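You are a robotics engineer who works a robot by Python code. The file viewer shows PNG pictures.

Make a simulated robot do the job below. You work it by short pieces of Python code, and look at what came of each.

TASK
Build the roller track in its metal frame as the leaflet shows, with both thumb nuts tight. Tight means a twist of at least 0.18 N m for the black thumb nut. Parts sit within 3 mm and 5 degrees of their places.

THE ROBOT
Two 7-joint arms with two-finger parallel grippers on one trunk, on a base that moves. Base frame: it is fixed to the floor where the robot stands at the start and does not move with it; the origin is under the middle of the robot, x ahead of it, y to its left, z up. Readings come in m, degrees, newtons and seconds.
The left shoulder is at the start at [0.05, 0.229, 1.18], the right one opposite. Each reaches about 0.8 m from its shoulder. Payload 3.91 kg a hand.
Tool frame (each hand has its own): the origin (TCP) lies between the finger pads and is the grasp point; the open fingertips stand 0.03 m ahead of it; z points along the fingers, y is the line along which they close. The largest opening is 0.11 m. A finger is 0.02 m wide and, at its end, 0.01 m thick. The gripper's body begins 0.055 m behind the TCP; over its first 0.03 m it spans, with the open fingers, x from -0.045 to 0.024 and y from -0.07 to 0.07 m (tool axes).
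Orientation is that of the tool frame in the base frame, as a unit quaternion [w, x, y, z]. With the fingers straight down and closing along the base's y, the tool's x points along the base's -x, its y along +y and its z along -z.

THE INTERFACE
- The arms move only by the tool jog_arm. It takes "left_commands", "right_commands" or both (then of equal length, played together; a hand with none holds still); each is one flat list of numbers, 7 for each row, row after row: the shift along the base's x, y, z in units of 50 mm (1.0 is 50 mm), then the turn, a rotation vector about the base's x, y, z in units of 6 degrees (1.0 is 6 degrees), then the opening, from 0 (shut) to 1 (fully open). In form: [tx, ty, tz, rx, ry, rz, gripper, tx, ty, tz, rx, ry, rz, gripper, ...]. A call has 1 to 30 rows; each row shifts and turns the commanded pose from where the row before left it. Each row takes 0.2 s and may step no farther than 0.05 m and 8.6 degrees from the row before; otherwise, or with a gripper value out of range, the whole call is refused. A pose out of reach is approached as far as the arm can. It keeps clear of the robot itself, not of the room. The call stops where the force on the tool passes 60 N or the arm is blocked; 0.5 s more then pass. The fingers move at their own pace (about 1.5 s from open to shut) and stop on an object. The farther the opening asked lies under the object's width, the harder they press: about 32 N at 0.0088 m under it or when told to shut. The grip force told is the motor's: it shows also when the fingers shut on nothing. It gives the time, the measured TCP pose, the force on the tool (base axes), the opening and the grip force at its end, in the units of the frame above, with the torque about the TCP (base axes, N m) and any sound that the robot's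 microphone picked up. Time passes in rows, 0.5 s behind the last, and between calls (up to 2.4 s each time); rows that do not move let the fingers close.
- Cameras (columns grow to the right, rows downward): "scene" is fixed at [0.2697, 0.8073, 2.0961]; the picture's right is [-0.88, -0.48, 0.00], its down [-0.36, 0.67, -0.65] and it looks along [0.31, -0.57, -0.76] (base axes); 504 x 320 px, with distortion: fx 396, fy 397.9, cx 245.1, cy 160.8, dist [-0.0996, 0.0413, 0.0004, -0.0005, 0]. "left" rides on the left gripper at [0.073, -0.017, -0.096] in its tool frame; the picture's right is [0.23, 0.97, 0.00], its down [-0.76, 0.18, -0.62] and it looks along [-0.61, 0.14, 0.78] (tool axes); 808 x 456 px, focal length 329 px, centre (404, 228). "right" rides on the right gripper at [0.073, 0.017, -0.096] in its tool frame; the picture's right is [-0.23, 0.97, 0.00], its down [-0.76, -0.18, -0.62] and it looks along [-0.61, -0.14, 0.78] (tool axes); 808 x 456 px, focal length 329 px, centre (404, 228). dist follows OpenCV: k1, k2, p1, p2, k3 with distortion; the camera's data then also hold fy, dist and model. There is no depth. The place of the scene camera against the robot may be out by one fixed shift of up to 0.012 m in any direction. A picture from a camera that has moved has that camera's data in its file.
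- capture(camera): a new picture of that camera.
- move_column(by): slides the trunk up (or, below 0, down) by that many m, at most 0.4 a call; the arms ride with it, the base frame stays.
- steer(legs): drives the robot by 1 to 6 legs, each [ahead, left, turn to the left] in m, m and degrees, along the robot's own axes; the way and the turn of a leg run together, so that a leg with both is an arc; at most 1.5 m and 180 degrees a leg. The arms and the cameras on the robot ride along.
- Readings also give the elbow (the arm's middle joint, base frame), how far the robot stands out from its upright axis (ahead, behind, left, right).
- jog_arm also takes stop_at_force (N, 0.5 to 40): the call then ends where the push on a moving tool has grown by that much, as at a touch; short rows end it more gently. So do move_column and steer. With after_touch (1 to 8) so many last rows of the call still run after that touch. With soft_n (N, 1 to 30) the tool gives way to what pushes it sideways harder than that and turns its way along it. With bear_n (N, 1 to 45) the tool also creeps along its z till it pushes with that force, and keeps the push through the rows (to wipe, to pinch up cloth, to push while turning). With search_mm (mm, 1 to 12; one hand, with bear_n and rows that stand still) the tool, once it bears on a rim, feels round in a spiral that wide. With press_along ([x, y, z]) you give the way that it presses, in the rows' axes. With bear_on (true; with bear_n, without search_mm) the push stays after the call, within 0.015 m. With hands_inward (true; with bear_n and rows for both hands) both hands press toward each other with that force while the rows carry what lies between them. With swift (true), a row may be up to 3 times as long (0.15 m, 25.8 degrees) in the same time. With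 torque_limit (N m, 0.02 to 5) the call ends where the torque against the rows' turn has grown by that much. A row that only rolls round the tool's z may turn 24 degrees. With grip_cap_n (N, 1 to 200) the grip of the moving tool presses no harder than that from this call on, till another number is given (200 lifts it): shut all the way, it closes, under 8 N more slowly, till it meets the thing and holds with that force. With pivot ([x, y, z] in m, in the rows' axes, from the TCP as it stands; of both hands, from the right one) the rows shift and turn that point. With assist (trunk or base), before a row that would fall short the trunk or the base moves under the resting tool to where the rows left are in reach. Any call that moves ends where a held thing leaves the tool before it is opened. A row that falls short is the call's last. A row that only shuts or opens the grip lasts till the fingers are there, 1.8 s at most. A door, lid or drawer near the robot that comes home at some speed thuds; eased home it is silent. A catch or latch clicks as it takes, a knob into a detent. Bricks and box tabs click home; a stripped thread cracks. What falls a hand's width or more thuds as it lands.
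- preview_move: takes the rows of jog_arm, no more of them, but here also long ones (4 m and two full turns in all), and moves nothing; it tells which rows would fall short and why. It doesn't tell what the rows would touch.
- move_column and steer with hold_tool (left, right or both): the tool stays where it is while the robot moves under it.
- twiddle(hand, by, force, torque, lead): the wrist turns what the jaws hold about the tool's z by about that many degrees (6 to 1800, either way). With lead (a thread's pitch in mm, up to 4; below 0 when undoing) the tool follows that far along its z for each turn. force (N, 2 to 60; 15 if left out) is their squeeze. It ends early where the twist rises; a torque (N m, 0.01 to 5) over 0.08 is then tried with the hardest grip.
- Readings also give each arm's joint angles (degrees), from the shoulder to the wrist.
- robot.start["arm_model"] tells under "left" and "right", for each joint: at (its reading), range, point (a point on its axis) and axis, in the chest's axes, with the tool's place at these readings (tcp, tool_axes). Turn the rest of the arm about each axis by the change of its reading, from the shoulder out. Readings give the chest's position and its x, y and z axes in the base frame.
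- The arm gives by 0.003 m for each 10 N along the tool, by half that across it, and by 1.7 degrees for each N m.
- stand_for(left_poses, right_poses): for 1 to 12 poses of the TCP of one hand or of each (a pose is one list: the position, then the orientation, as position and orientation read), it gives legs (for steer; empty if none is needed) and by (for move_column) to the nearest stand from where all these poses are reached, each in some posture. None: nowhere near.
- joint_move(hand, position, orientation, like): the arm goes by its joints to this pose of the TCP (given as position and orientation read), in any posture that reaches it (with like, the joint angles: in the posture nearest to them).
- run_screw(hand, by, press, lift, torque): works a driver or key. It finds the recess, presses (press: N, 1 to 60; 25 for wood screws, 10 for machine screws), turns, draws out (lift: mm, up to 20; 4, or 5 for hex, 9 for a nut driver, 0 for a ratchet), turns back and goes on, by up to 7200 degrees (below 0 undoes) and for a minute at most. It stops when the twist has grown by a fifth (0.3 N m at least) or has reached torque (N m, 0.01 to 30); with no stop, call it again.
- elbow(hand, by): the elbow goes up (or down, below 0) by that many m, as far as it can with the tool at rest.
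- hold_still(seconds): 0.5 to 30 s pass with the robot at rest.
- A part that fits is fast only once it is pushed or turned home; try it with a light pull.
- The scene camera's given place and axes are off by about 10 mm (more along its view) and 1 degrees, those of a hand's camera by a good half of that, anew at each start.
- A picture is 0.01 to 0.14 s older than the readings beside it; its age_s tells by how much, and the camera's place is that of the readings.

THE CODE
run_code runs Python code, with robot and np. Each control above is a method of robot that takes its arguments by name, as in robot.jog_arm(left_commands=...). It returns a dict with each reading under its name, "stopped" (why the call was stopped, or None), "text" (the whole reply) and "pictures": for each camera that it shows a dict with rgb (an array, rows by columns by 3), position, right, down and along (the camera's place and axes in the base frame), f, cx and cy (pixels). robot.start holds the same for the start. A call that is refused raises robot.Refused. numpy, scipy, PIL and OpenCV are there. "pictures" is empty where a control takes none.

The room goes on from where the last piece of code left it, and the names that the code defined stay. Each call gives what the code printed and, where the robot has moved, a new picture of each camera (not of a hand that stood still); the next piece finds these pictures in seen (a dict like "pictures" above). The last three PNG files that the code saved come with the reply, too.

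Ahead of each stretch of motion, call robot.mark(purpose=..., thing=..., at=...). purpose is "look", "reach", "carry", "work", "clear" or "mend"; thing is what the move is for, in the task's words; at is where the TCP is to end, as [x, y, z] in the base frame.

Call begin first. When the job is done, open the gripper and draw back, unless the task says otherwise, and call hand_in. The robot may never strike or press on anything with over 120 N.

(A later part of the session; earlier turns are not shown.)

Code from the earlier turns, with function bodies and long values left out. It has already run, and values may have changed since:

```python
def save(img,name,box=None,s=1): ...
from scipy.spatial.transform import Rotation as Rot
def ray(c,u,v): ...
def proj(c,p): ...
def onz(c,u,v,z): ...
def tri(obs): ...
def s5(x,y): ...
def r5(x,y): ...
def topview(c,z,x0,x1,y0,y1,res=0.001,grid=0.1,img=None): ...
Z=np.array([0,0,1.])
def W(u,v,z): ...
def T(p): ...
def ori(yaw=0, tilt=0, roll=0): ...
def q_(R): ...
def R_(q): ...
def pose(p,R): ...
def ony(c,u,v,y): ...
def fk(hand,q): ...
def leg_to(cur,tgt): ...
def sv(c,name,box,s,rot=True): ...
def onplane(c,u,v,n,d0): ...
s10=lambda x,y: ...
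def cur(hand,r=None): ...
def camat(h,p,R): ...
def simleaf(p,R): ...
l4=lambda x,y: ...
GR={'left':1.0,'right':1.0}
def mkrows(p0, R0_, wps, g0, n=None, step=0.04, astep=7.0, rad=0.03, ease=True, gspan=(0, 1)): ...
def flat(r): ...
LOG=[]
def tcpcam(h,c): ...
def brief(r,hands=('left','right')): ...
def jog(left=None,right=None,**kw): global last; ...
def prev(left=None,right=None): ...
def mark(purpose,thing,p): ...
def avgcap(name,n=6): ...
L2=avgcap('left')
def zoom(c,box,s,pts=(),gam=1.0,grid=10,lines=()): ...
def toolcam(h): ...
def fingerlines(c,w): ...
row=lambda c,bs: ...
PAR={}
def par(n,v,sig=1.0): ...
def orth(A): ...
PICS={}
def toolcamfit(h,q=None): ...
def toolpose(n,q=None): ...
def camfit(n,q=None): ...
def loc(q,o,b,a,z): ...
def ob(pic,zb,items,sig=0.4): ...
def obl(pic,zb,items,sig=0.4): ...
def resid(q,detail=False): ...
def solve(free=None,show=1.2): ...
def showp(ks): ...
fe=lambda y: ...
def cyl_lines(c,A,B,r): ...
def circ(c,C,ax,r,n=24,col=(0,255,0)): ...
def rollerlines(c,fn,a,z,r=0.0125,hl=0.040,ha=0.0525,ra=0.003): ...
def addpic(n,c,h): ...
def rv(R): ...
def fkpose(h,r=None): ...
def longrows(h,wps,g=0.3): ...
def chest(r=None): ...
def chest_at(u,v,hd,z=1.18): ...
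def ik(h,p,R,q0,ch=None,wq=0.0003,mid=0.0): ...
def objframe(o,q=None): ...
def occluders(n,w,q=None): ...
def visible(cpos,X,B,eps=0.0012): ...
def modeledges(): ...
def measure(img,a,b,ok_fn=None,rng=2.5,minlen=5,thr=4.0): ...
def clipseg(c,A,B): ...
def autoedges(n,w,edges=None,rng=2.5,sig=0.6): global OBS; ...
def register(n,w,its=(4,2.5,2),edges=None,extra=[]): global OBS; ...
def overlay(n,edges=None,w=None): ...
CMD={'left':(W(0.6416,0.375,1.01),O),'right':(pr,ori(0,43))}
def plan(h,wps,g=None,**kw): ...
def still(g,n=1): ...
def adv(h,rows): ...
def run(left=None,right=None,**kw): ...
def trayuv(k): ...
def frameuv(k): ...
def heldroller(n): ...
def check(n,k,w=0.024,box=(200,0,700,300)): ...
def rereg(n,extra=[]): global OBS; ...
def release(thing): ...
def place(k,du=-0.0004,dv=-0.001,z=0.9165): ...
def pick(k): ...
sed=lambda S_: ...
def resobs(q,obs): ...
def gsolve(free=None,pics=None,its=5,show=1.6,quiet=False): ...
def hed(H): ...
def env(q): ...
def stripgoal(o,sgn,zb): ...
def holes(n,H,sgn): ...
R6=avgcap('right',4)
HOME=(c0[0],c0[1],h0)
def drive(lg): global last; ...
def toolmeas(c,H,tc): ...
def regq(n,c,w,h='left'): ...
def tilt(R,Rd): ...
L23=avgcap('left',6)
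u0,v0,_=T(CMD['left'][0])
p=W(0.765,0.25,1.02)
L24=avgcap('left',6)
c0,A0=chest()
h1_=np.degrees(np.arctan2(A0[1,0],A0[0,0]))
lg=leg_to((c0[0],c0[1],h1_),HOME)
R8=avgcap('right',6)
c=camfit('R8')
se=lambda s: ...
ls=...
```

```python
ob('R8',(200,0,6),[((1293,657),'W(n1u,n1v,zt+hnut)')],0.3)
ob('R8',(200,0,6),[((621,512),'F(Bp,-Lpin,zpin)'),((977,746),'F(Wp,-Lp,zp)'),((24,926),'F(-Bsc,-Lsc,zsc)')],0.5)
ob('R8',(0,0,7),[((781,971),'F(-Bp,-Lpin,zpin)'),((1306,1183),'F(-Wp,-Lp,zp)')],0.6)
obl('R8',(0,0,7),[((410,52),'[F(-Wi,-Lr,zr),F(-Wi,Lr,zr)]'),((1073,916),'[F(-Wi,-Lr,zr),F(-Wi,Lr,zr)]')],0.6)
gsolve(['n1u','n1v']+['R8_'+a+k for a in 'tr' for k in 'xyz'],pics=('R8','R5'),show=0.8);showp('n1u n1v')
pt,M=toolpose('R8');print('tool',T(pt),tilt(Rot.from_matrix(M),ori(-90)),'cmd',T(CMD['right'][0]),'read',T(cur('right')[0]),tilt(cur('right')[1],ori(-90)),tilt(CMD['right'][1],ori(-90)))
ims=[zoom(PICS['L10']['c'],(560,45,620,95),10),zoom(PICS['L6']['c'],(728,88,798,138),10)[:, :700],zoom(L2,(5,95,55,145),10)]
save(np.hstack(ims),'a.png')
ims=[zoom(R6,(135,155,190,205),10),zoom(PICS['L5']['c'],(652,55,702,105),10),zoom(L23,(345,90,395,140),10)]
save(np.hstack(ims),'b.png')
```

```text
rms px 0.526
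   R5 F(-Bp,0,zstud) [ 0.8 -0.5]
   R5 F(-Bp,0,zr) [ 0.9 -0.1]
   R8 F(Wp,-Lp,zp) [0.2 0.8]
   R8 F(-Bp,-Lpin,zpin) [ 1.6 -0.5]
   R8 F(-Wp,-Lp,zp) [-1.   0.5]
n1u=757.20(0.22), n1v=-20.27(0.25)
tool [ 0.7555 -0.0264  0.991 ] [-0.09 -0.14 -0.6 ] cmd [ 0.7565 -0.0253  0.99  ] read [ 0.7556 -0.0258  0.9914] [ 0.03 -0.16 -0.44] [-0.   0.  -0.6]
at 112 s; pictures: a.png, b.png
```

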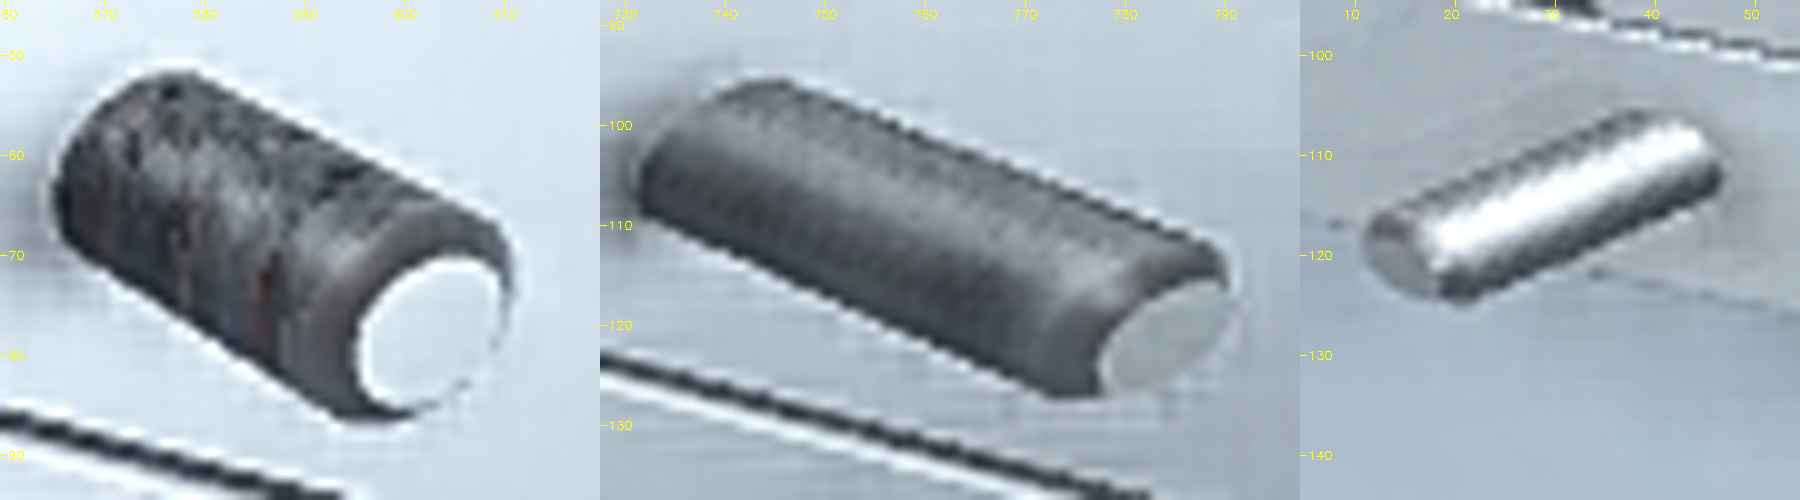

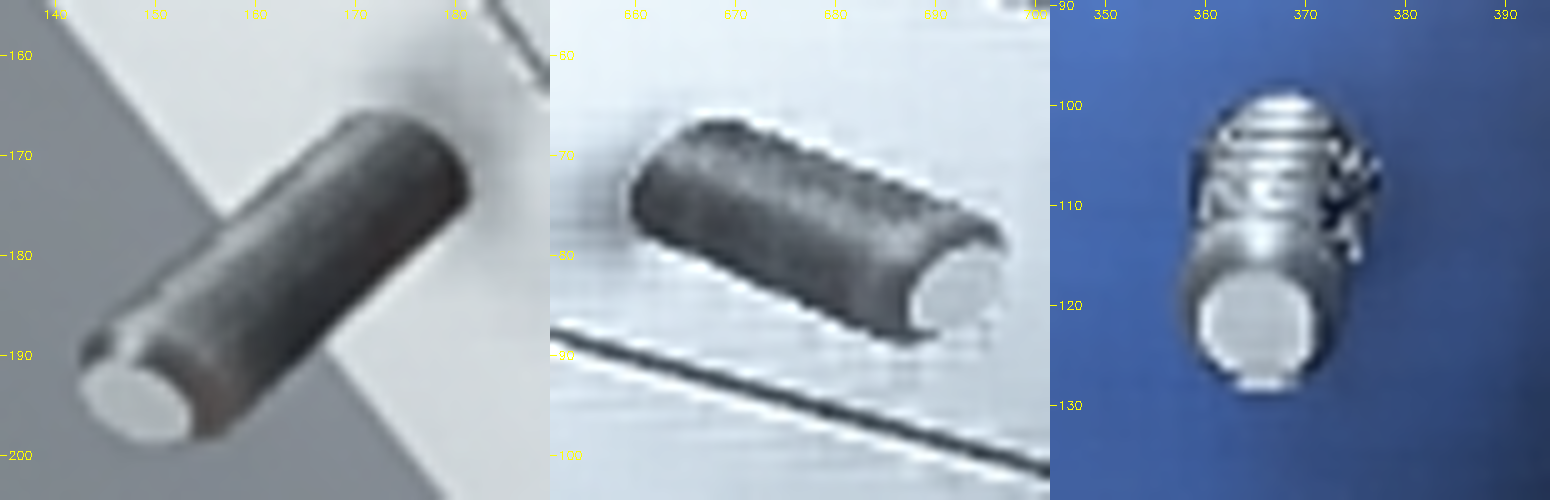

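```python
p=W(PAR['n1u']+0.001,PAR['n1v']+0.0008,PAR['zt']+PAR['hnut']+0.0205-0.001);On=ori(-90)
mark('reach','black thumb nut',p)
r=run(right=np.vstack([plan('right',[(p+W(0,0,0.035),On),(p,On)],step=0.025),still(0.13)]))
R9=avgcap('right',6);addpic('R9',R9,'right')
tr=toolcamfit('right')
def nutlines(c,C,ax):  # C: centre of the top face, ax: down
    return circ(c,C,ax,0.013,n=36)+circ(c,C,ax,0.003,n=24)+circ(c,C+ax*0.030,ax,0.008,n=36)+circ(c,C+ax*0.012,ax,0.014,n=36,col=(255,0,0))
save(zoom(R9,(360,100,480,220),10,gam=0.55,lines=nutlines(tr,np.array([0,0,0.0205]),Z)),'a.png')
```

```text
t 114.2 stopped: None
right uvz [ 0.7576 -0.0211  0.9028] rotvec(table) [  0.    0.  -89.9] F [ 0.5  0.2 -0.5] M [-0.02  0.02 -0.01] w 0.0246 g 31.9 q [76.2, 32.5, -85.3, 82.7, -101.3, 85.8, -40.5]
["right joints allow a turn about the tool's z of: [230.0, -130.0]"]
right read-cmd mm [-0.6 -1.6  1.7]
at 114 s; pictures: scene, right, a.png
```

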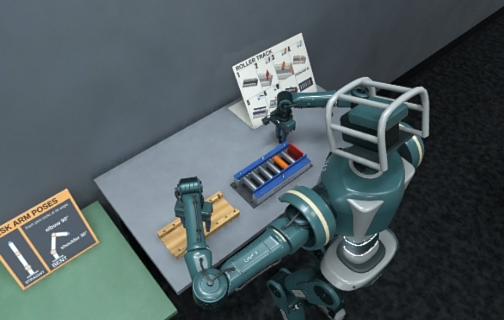

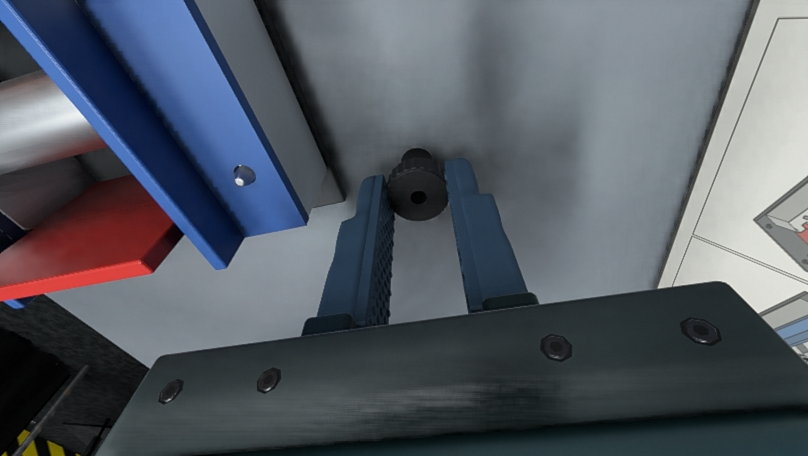

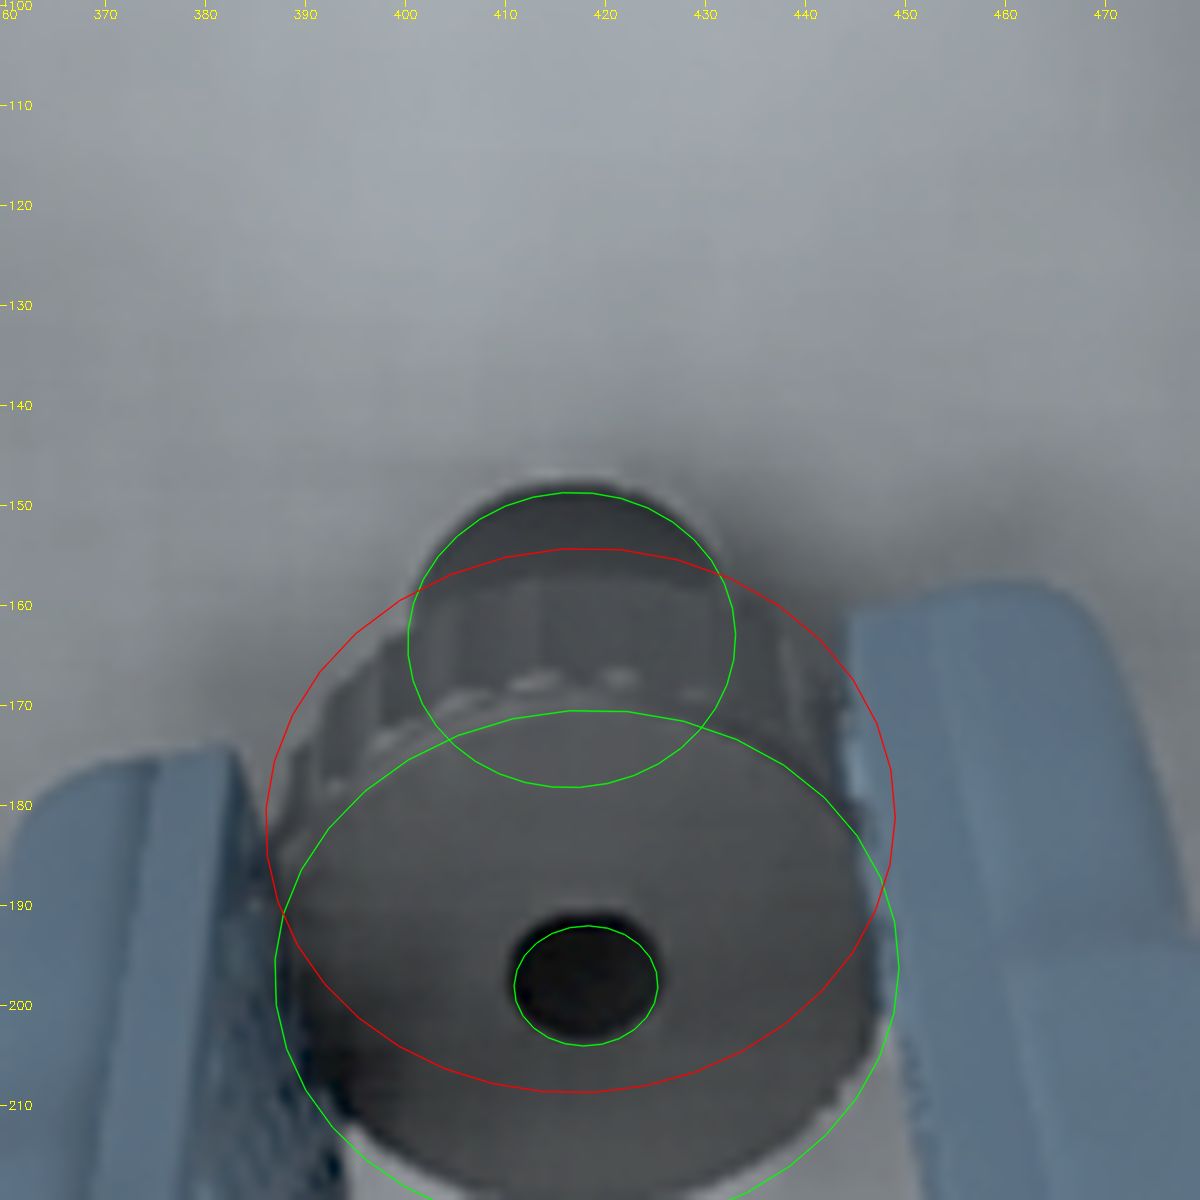

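```python
E=env(PAR);sf=E['F'](PAR['Bp'],0,PAR['zstud'])
u0,v0,_=T(CMD['right'][0]);p=sf+W(0.0008,0.0003,0.051+0.006-0.001);u,v,z=T(p)
mark('carry','black thumb nut',p)
r=run(right=plan('right',[(W(u0,v0,0.99),On),(W(u,v,0.995),On),(p,On)],step=0.035,rad=0.04))
R10=avgcap('right',6);addpic('R10',R10,'right')
c=camfit('R10')
ls=overlay('R10',se('')+se('-'))+circ(c,sf,Z,0.0022,col=(255,0,0))+circ(c,E['F'](-PAR['Bp'],0,PAR['zstud']),Z,0.0022,col=(255,0,0))+circ(c,E['F'](PAR['Bp'],0,PAR['zr']+0.004),Z,0.0036,col=(255,0,0))
save(zoom(R10,(100,0,520,345),3.6,lines=ls),'a.png')
save(zoom(R10,(370,110,470,210),10,gam=0.6,lines=ls+nutlines(tr,np.array([0.0004,0,0.021]),Z)),'b.png')
```

```text
t 116.6 stopped: None
right uvz [0.7034 0.1338 0.971 ] rotvec(table) [ -0.1  -0.  -90.1] F [ 0.4 -0.7 -0.2] M [ 0.01  0.04 -0.02] w 0.0246 g 32.0 q [82.4, 14.3, -83.7, 86.7, -97.7, 94.0, -18.8]
["right joints allow a turn about the tool's z of: [200.0, -150.0]"]
right read-cmd mm [-1.  -0.3  0.5]
at 117 s; pictures: scene, right, a.png, b.png
```

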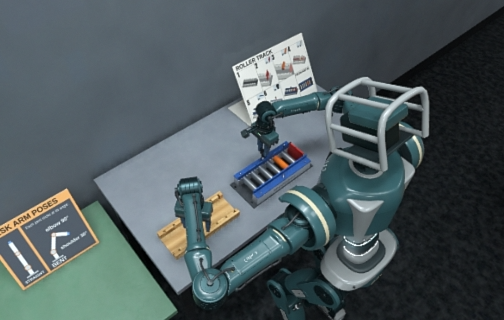

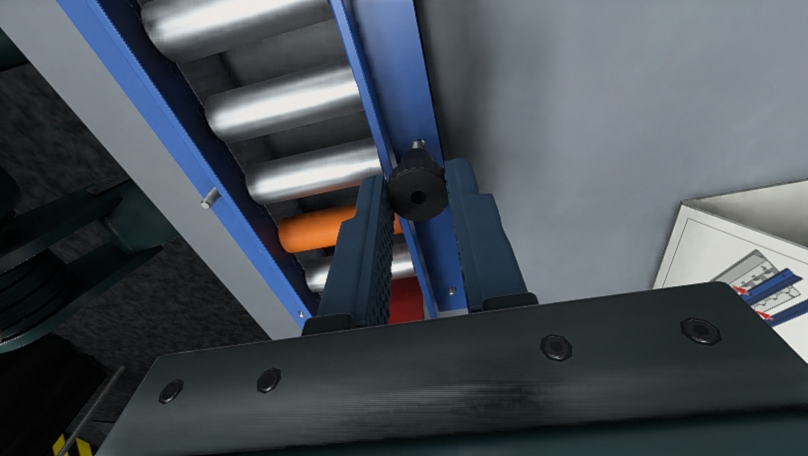

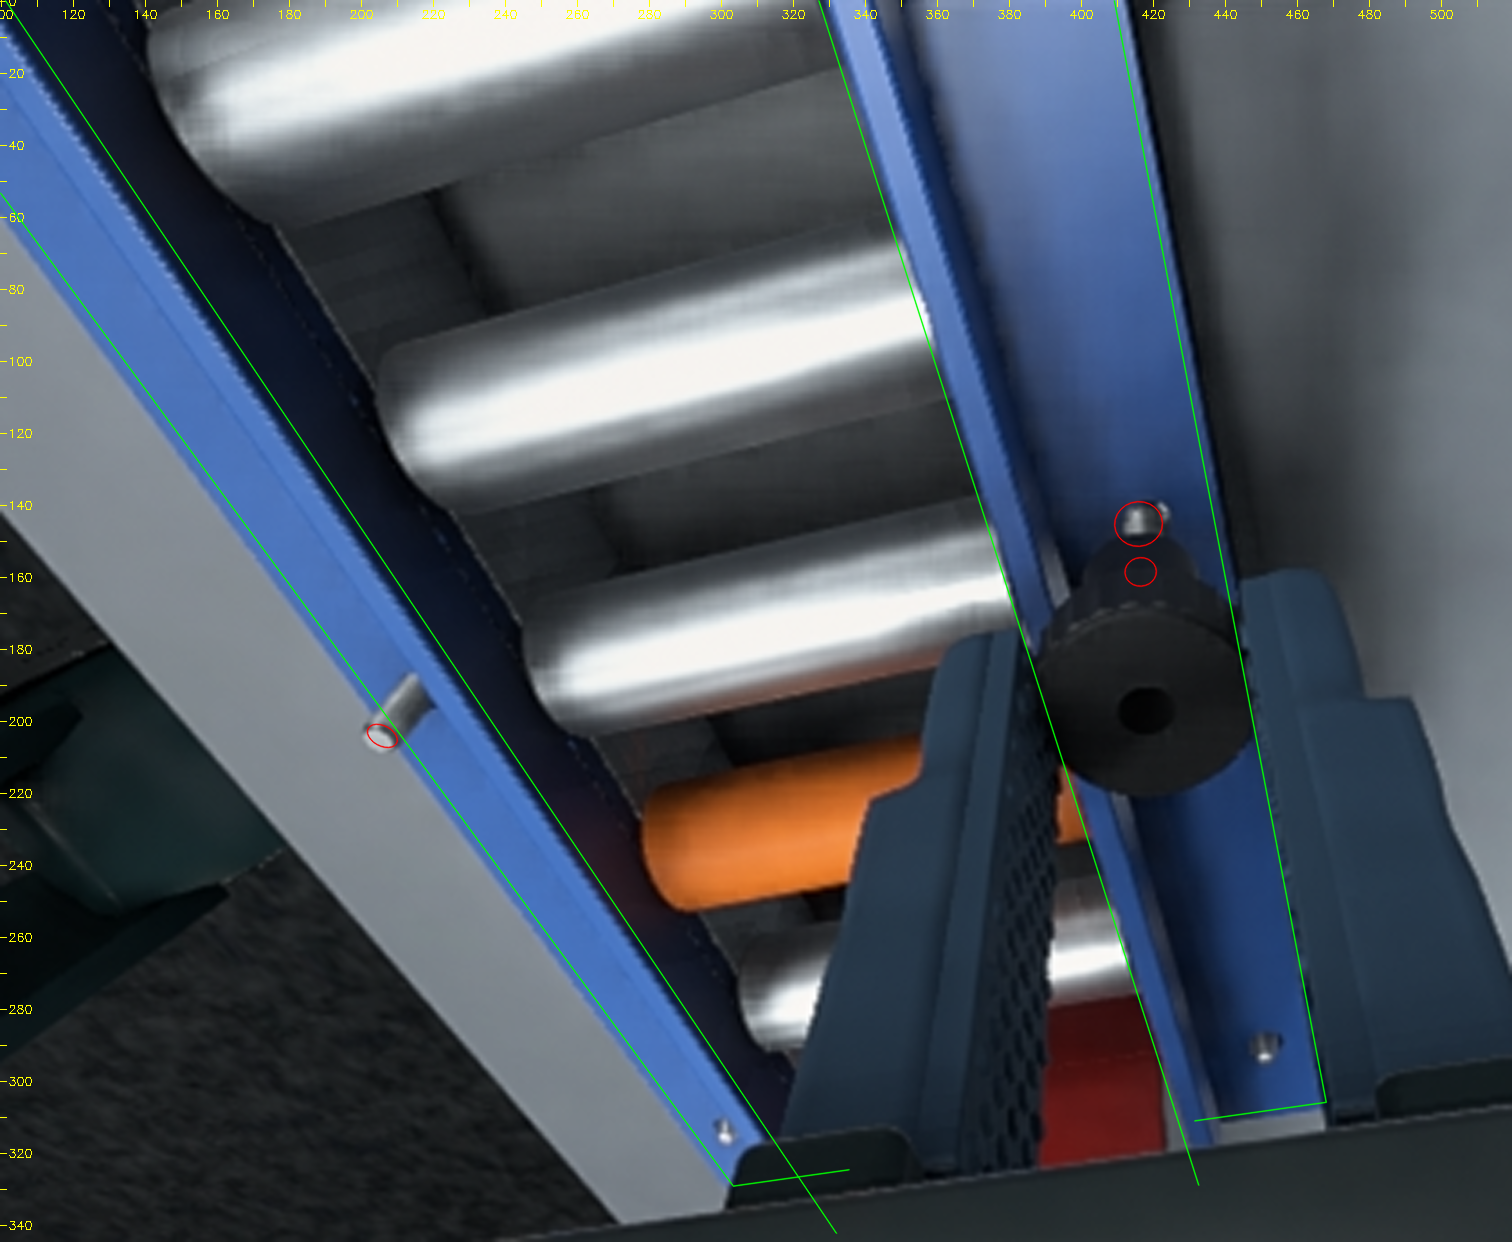

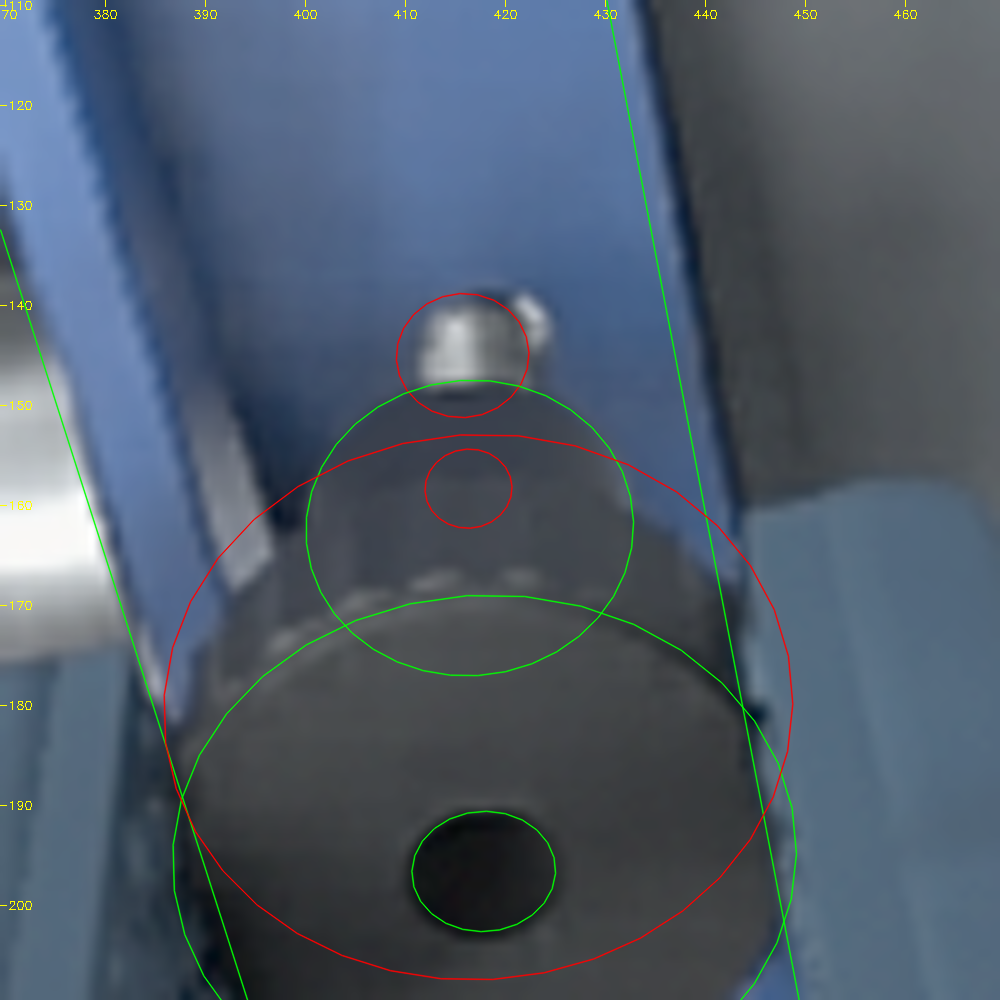

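```python
ob('R10',(370,110,10),[((476,357),'F(Bp,0,zr+0.004)')],0.4)
ob('R10',(100,0,3.6),[((378,739),'F(-Bp,0,zstud)'),((725,1135),'F(-Bp,-Lpin,zpin)'),((1264,1054),'F(Bp,-Lpin,zpin)')],0.5)
obl('R10',(100,0,3.6),[((275,228),'[F(-Wi,-Lr,zr),F(-Wi,Lr,zr)]'),((640,812),'[F(-Wi,-Lr,zr),F(-Wi,Lr,zr)]')],0.7)
gsolve(['R10_'+a+k for a in 'tr' for k in 'xyz'],pics=('R10',),show=0.7)
pt,M=toolpose('R10');nb=pt+M@np.array([0.0002,0,0.051]);err=T(nb-sf);print('tool',T(pt),tilt(Rot.from_matrix(M),On),'nut foot - stud top',(err*1000).round(2))
```

```text
rms px 0.517
   R10 F(-Bp,0,zstud) [ 0.8 -0.6]
   R10 [F(-Wi,-Lr,zr),F(-Wi,Lr,zr)] [0.9]
tool [0.7032 0.1342 0.9713] [-0.1 -0.1  0. ] nut foot - stud top [-0.32  0.52  5.74]
at 117 s; pictures: none, as the robot has not moved
```

```python
p0,Rc=CMD['right'];p1=p0+W(0.0002,-0.0004,-0.003);p2=p1+W(0,0,-0.018)
mark('carry','black thumb nut',p2)
rows=np.vstack([mkrows(p0,Rc,[(p1,Rc)],(0.13,0.13),n=1),mkrows(p1,Rc,[(p2,Rc)],(0.13,0.13),n=10,ease=False)])
r=run(right=rows,stop_at_force=4)
R11=avgcap('right',6);addpic('R11',R11,'right')
save(zoom(R11,(370,110,470,230),9,gam=0.6,lines=nutlines(tr,np.array([0.0002,0,0.021]),Z)),'b.png')
```

```text
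t 119.3 stopped: stopped in row 11 (right hand): the force on the tool changed by as much as was asked; the commanded pose now lies on the row's line, as far along as the tool got
right uvz [0.704  0.1324 0.956 ] rotvec(table) [  0.1  -0.1 -89.9] F [ 0.1  0.8 -0.4] M [-0.02  0.03  0.01] w 0.0245 g 32.0 q [81.0, 14.4, -84.7, 86.5, -98.9, 92.5, -19.2]
["right joints allow a turn about the tool's z of: [200.0, -150.0]", "stopped in row 11 (right hand): the force on the tool changed by as much as was asked; the commanded pose now lies on the row's line, as far along as the tool got"]
CMD on line [0.7045 0.1338 0.956 ]
at 119 s; pictures: scene, right, b.png
```

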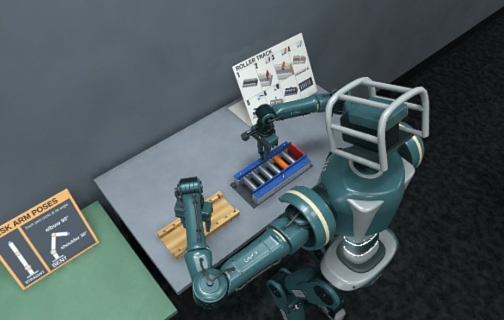

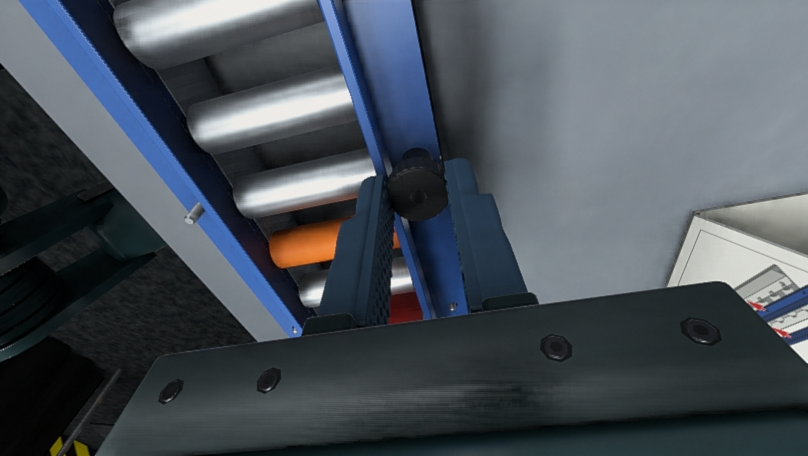

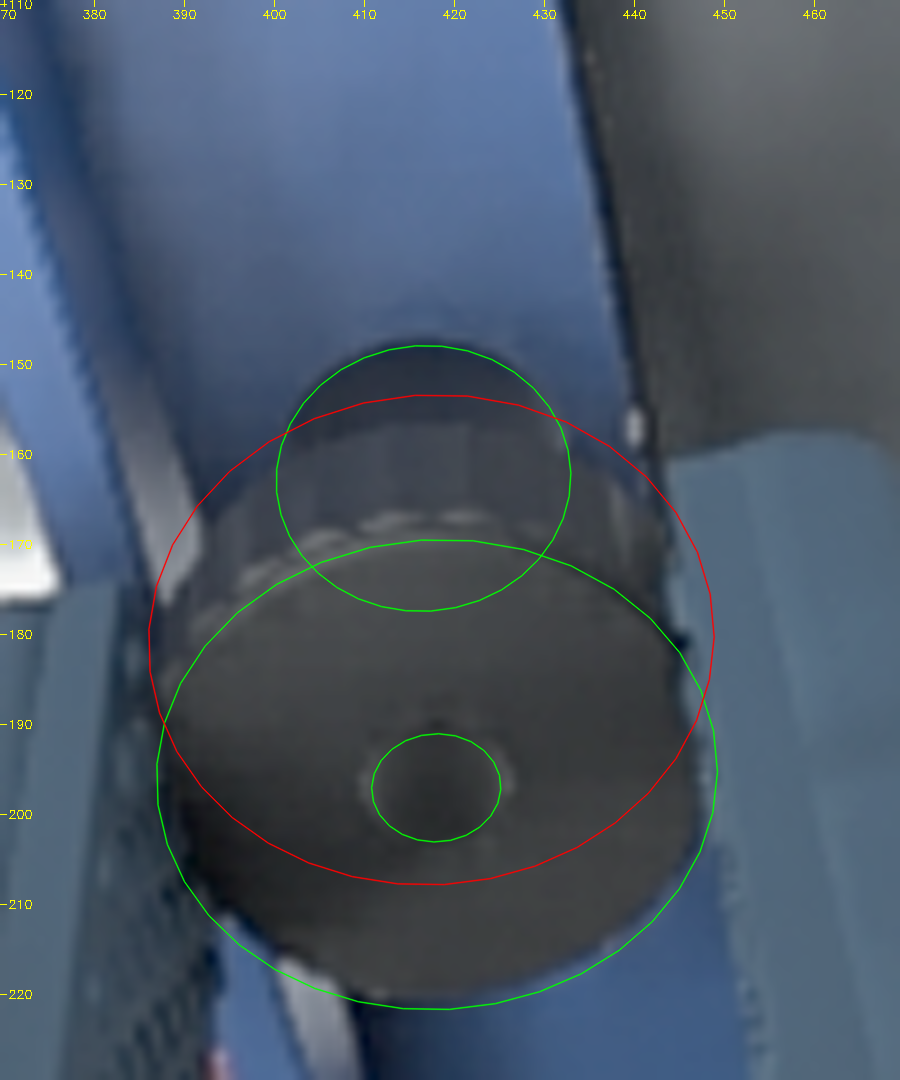

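```python
mark('work','black thumb nut',CMD['right'][0]+W(0,0,-0.002))
last=robot.twiddle(hand='right',by=720,force=15,torque=0.27,lead=1.0);LOG.append(last);brief(last,['right'])
R12=avgcap('right',6);addpic('R12',R12,'right')
save(zoom(R12,(370,110,470,230),9,gam=0.6,lines=nutlines(tr,np.array([0.0002,0,0.021]),Z)),'b.png')
```

```text
t 157.6 stopped: None
right uvz [0.704  0.1337 0.954 ] rotvec(table) [ 0.   0.5 89.7] F [-0.3  0.2 -0.7] M [ 0.02  0.01 -0.01] w 0.0394 g 0.0 q [75.6, 13.3, -77.9, 85.9, -104.6, 97.9, 159.8]
['fingers rolled: 720.0', 'strokes: 5']
at 158 s; pictures: scene, right, b.png
```

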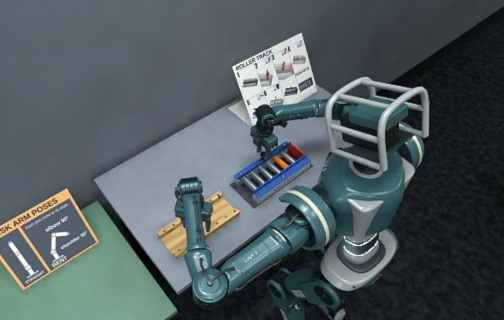

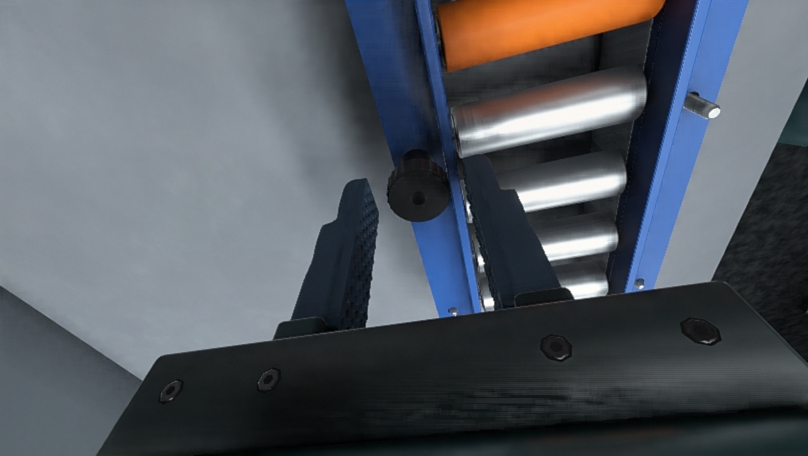

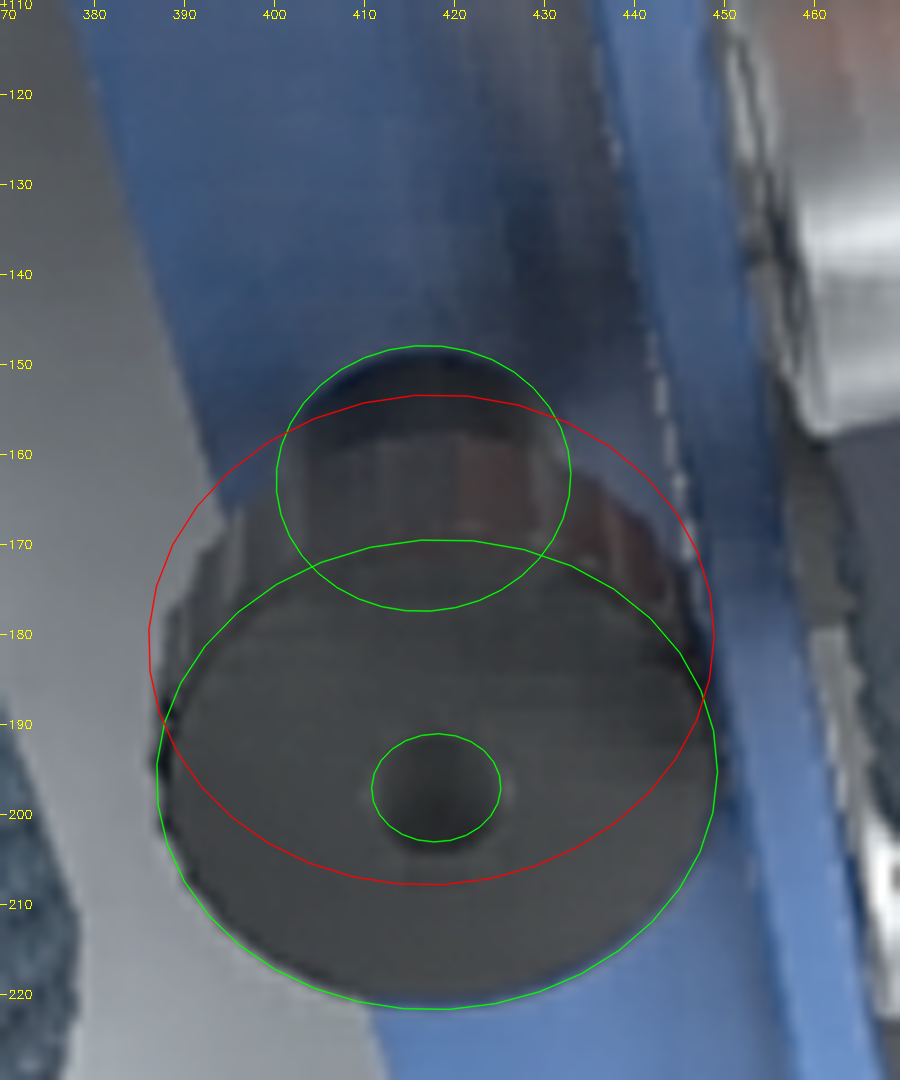

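```python
mark('work','black thumb nut',W(0.704,0.1337,0.950))
last=robot.twiddle(hand='right',by=1800,force=15,torque=0.27,lead=1.0);LOG.append(last);brief(last,['right'])
R13=avgcap('right',6);addpic('R13',R13,'right')
save(zoom(R13,(370,110,470,230),9,gam=0.6,lines=nutlines(tr,np.array([0.0002,0,0.021]),Z)),'b.png')
```

```text
t 229.4 stopped: the twist at the wrist rose to the torque asked for
right uvz [0.7039 0.1334 0.9511] rotvec(table) [ -0.5  -0.6 -82.8] F [-0.2  0.8 -0.2] M [0.   0.   0.01] w 0.0384 g 0.1 q [83.3, 14.1, -88.5, 85.9, -96.7, 90.1, -26.0]
['fingers rolled: 761.0', 'strokes: 8', 'stopped: the twist at the wrist rose to the torque asked for']
at 229 s; pictures: scene, right, b.png
```

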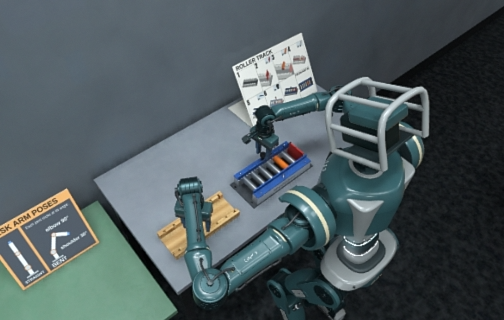

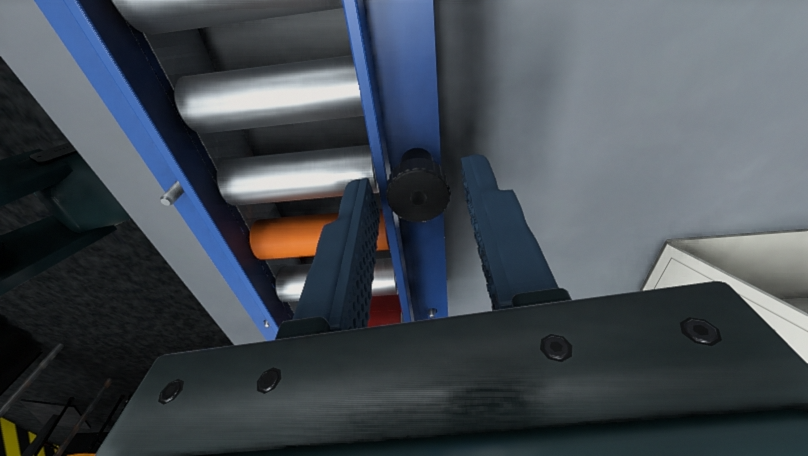

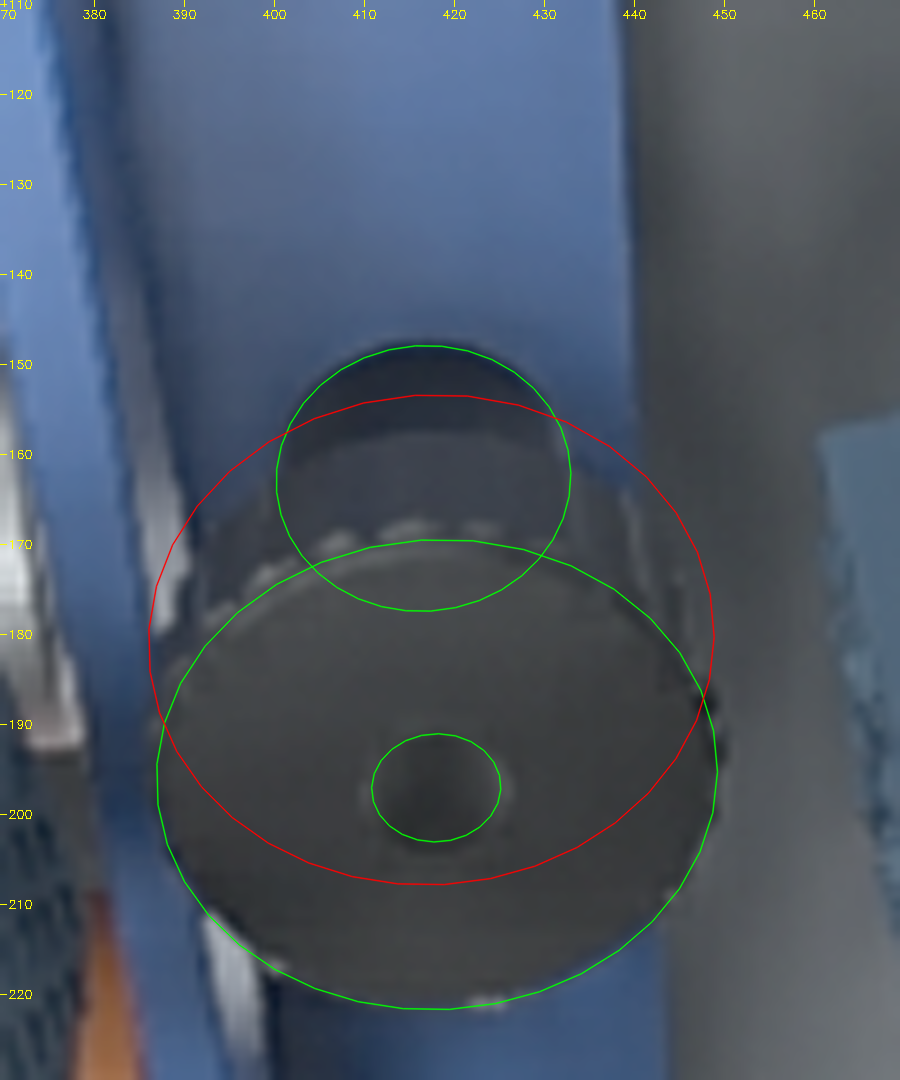

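```python
CMD['right']=cur('right');GR['right']=0.35
u0,v0,_=T(CMD['right'][0]);p=W(PAR['n2u'],PAR['n2v']+0.001,0.935)
rr=plan('right',[(W(u0,v0,1.0),None),(W(PAR['n2u'],PAR['n2v'],0.99),On),(p,On)],0.37,step=0.045,rad=0.035)
prev(right=rr)
mark('reach','black thumb nut',p)
r=run(right=rr)
R14=avgcap('right',6);addpic('R14',R14,'right');c=camfit('R14')
save(zoom(R14,(370,100,470,220),9,gam=0.6,lines=nutlines(c,W(PAR['n2u'],PAR['n2v'],PAR['zt']+PAR['hnut']),-Z)),'b.png')
```

```text
every row is in reach
t 233.0 stopped: None
right uvz [ 0.7217 -0.3038  0.9359] rotvec(table) [  0.1   0.3 -89.5] F [0.5 0.4 0. ] M [ 0.   -0.01 -0.01] w 0.04 g 0.0 q [79.0, 65.2, -84.9, 79.8, -93.4, 84.4, -76.6]
["right joints allow a turn about the tool's z of: [240.0, -90.0]"]
right read-cmd mm [-0.4 -0.5  0.9]
at 233 s; pictures: scene, right, b.png
```

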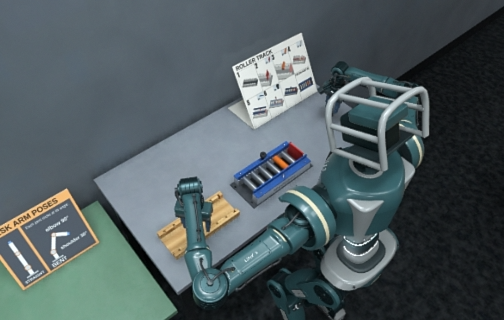

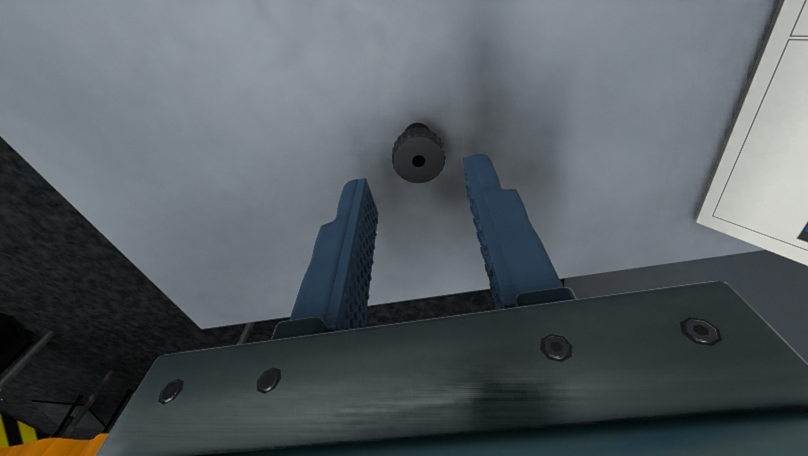

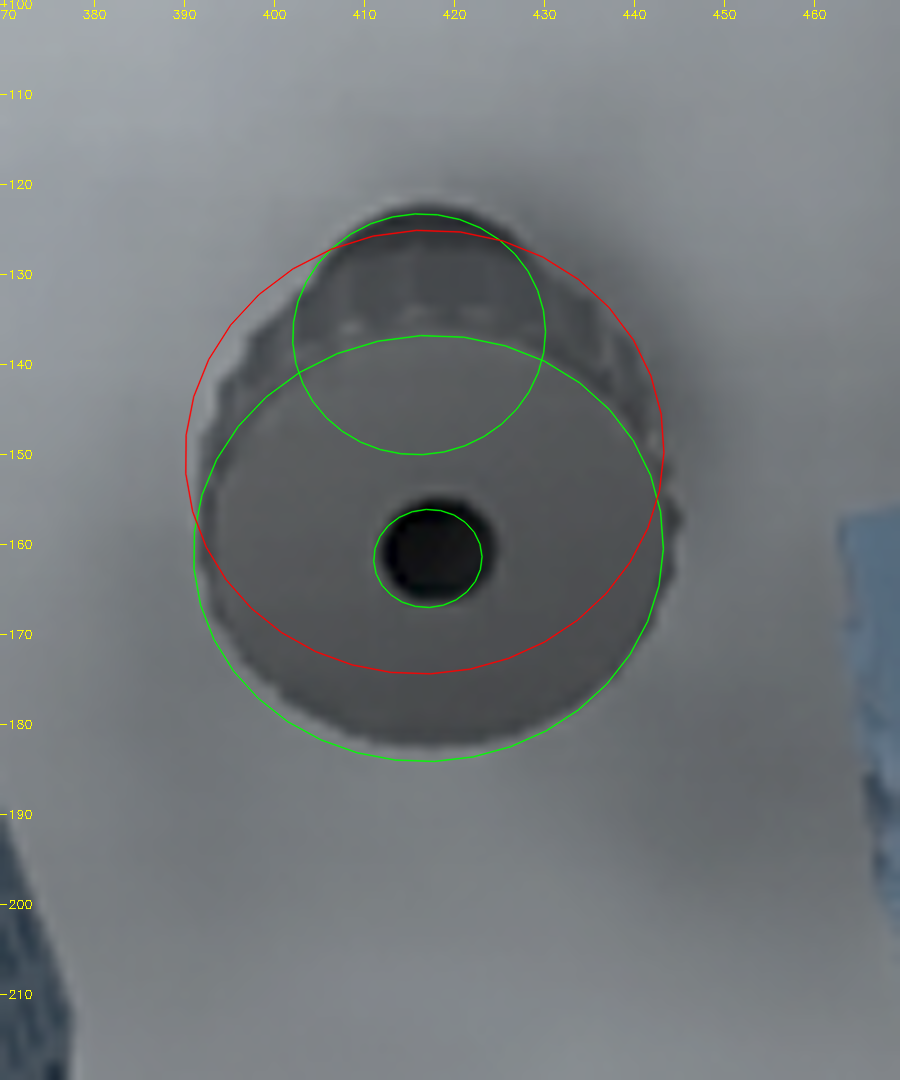

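```python
c=camfit('R14');pt,M=toolpose('R14');zt_=0.5*(pt[2]+cur('right')[0][2])
nt=onz(c,370+439/9-0.5,100+549/9-0.5,PAR['zt']+PAR['hnut']+(pt[2]-zt_))
d=nt-pt;print(T(d),tilt(cur('right')[1],On))
dR=On*cur('right')[1].inv()
p0,Rc=CMD['right'];p=p0+d+W(0,0,0.0208);Rn=dR*Rc
mark('reach','black thumb nut',p)
r=run(right=np.vstack([plan('right',[(p+W(0,0,0.02),Rn),(p,Rn)],n=4),still(0.13)]))
R15=avgcap('right',6);addpic('R15',R15,'right')
save(zoom(R15,(370,110,470,230),9,gam=0.6,lines=nutlines(tr,np.array([0,0,0.021]),Z)),'b.png')
```

```text
[ 0.0008 -0.0001 -0.0543] [0.22 0.12 0.48]
t 234.9 stopped: None
right uvz [ 0.7233 -0.3029  0.9011] rotvec(table) [  0.   -0.1 -90.6] F [0.5 0.5 0. ] M [-0.    0.01  0.03] w 0.0247 g 31.6 q [75.4, 64.1, -85.8, 78.2, -94.6, 79.8, -75.8]
["right joints allow a turn about the tool's z of: [240.0, -90.0]"]
right read-cmd mm [ 0.5  0.5 -0.4]
at 235 s; pictures: scene, right, b.png
```

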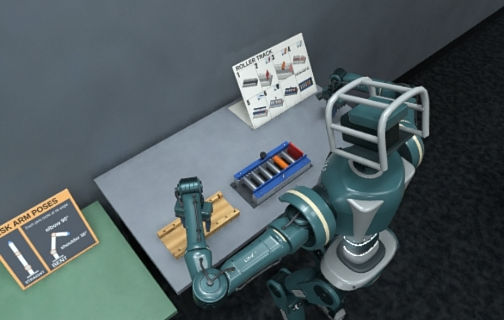

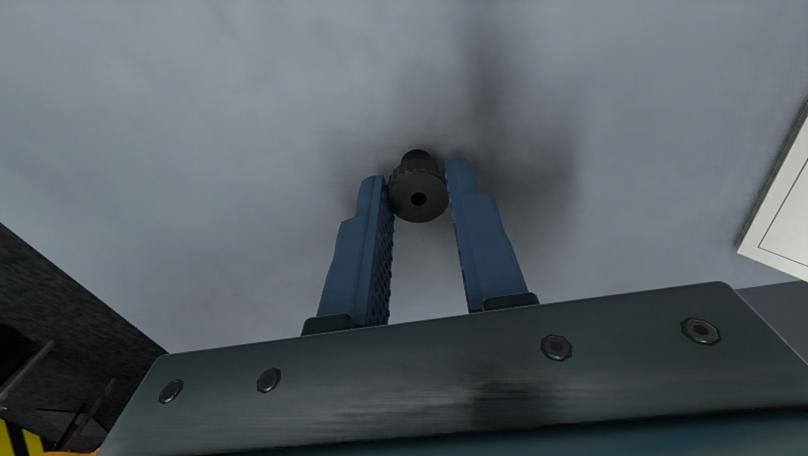

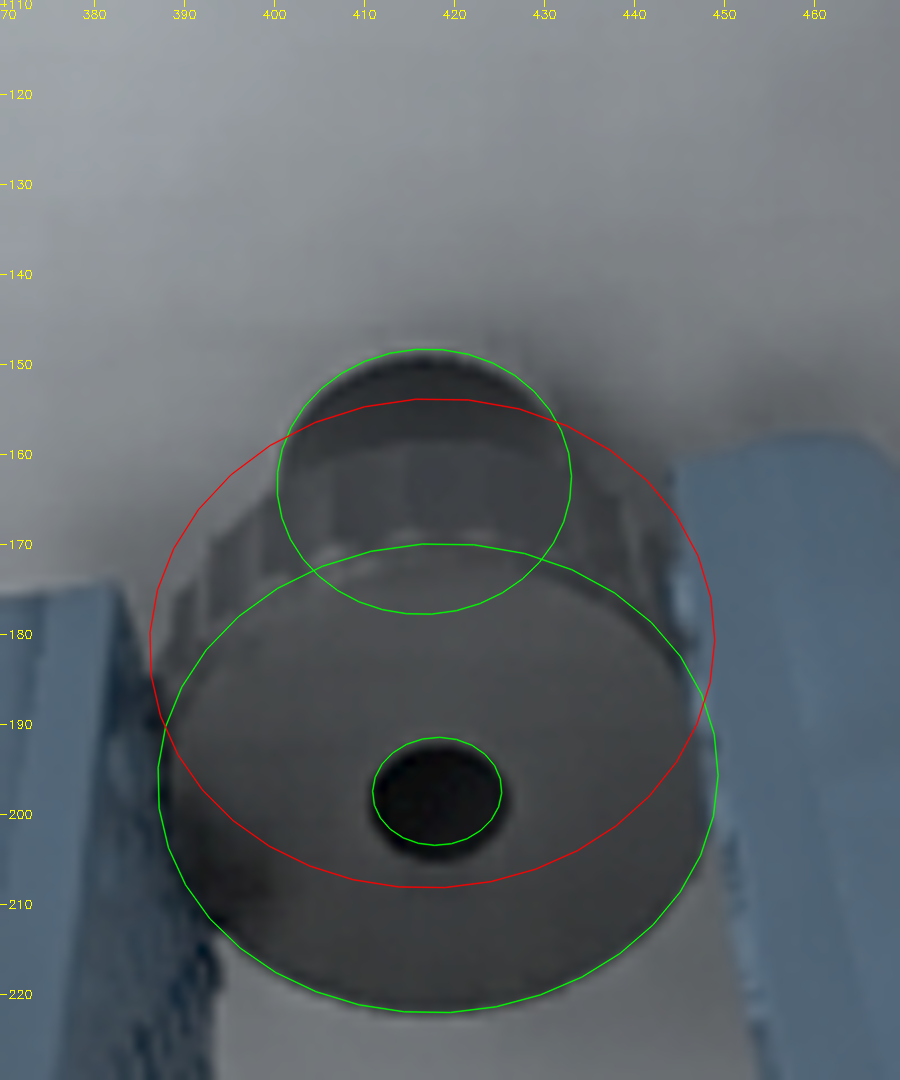

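```python
E=env(PAR);sn=E['F'](-PAR['Bp'],0,PAR['zstud']);Rc=CMD['right'][1]
u0,v0,_=T(CMD['right'][0]);p=sn+W(0.0003,0,0.050+0.006-0.0005);u,v,z=T(p)
rr=plan('right',[(W(u0,v0,1.0),Rc),(W(u,v,1.0),Rc),(p,Rc)],step=0.042,rad=0.04)
prev(right=rr)
mark('carry','black thumb nut',p)
r=run(right=rr)
R16=avgcap('right',6);addpic('R16',R16,'right')
c=camfit('R16')
ls=overlay('R16',se('')+se('-'))+circ(c,sn,Z,0.0022,col=(255,0,0))+circ(c,E['F'](PAR['Bp'],0,PAR['zr']+0.034),Z,0.003,col=(255,0,0))+circ(c,E['F'](-PAR['Bp'],0,PAR['zr']+0.004),Z,0.0036,col=(255,0,0))
save(zoom(R16,(340,0,760,345),3.6,lines=ls),'a.png')
save(zoom(R16,(370,110,470,210),10,gam=0.6,lines=ls+nutlines(tr,np.array([0,0,0.020]),Z)),'b.png')
```

```text
every row is in reach
t 238.5 stopped: None
right uvz [0.5829 0.1334 0.9715] rotvec(table) [  0.   -0.1 -90.6] F [-0.8 -0.9  0. ] M [-0.01 -0.03  0.04] w 0.0247 g 31.9 q [84.3, 18.9, -88.4, 113.7, -95.3, 92.0, 4.5]
["right joints allow a turn about the tool's z of: [170.0, -170.0]"]
right read-cmd mm [ 0.4 -0.   1.5]
at 239 s; pictures: scene, right, a.png, b.png
```

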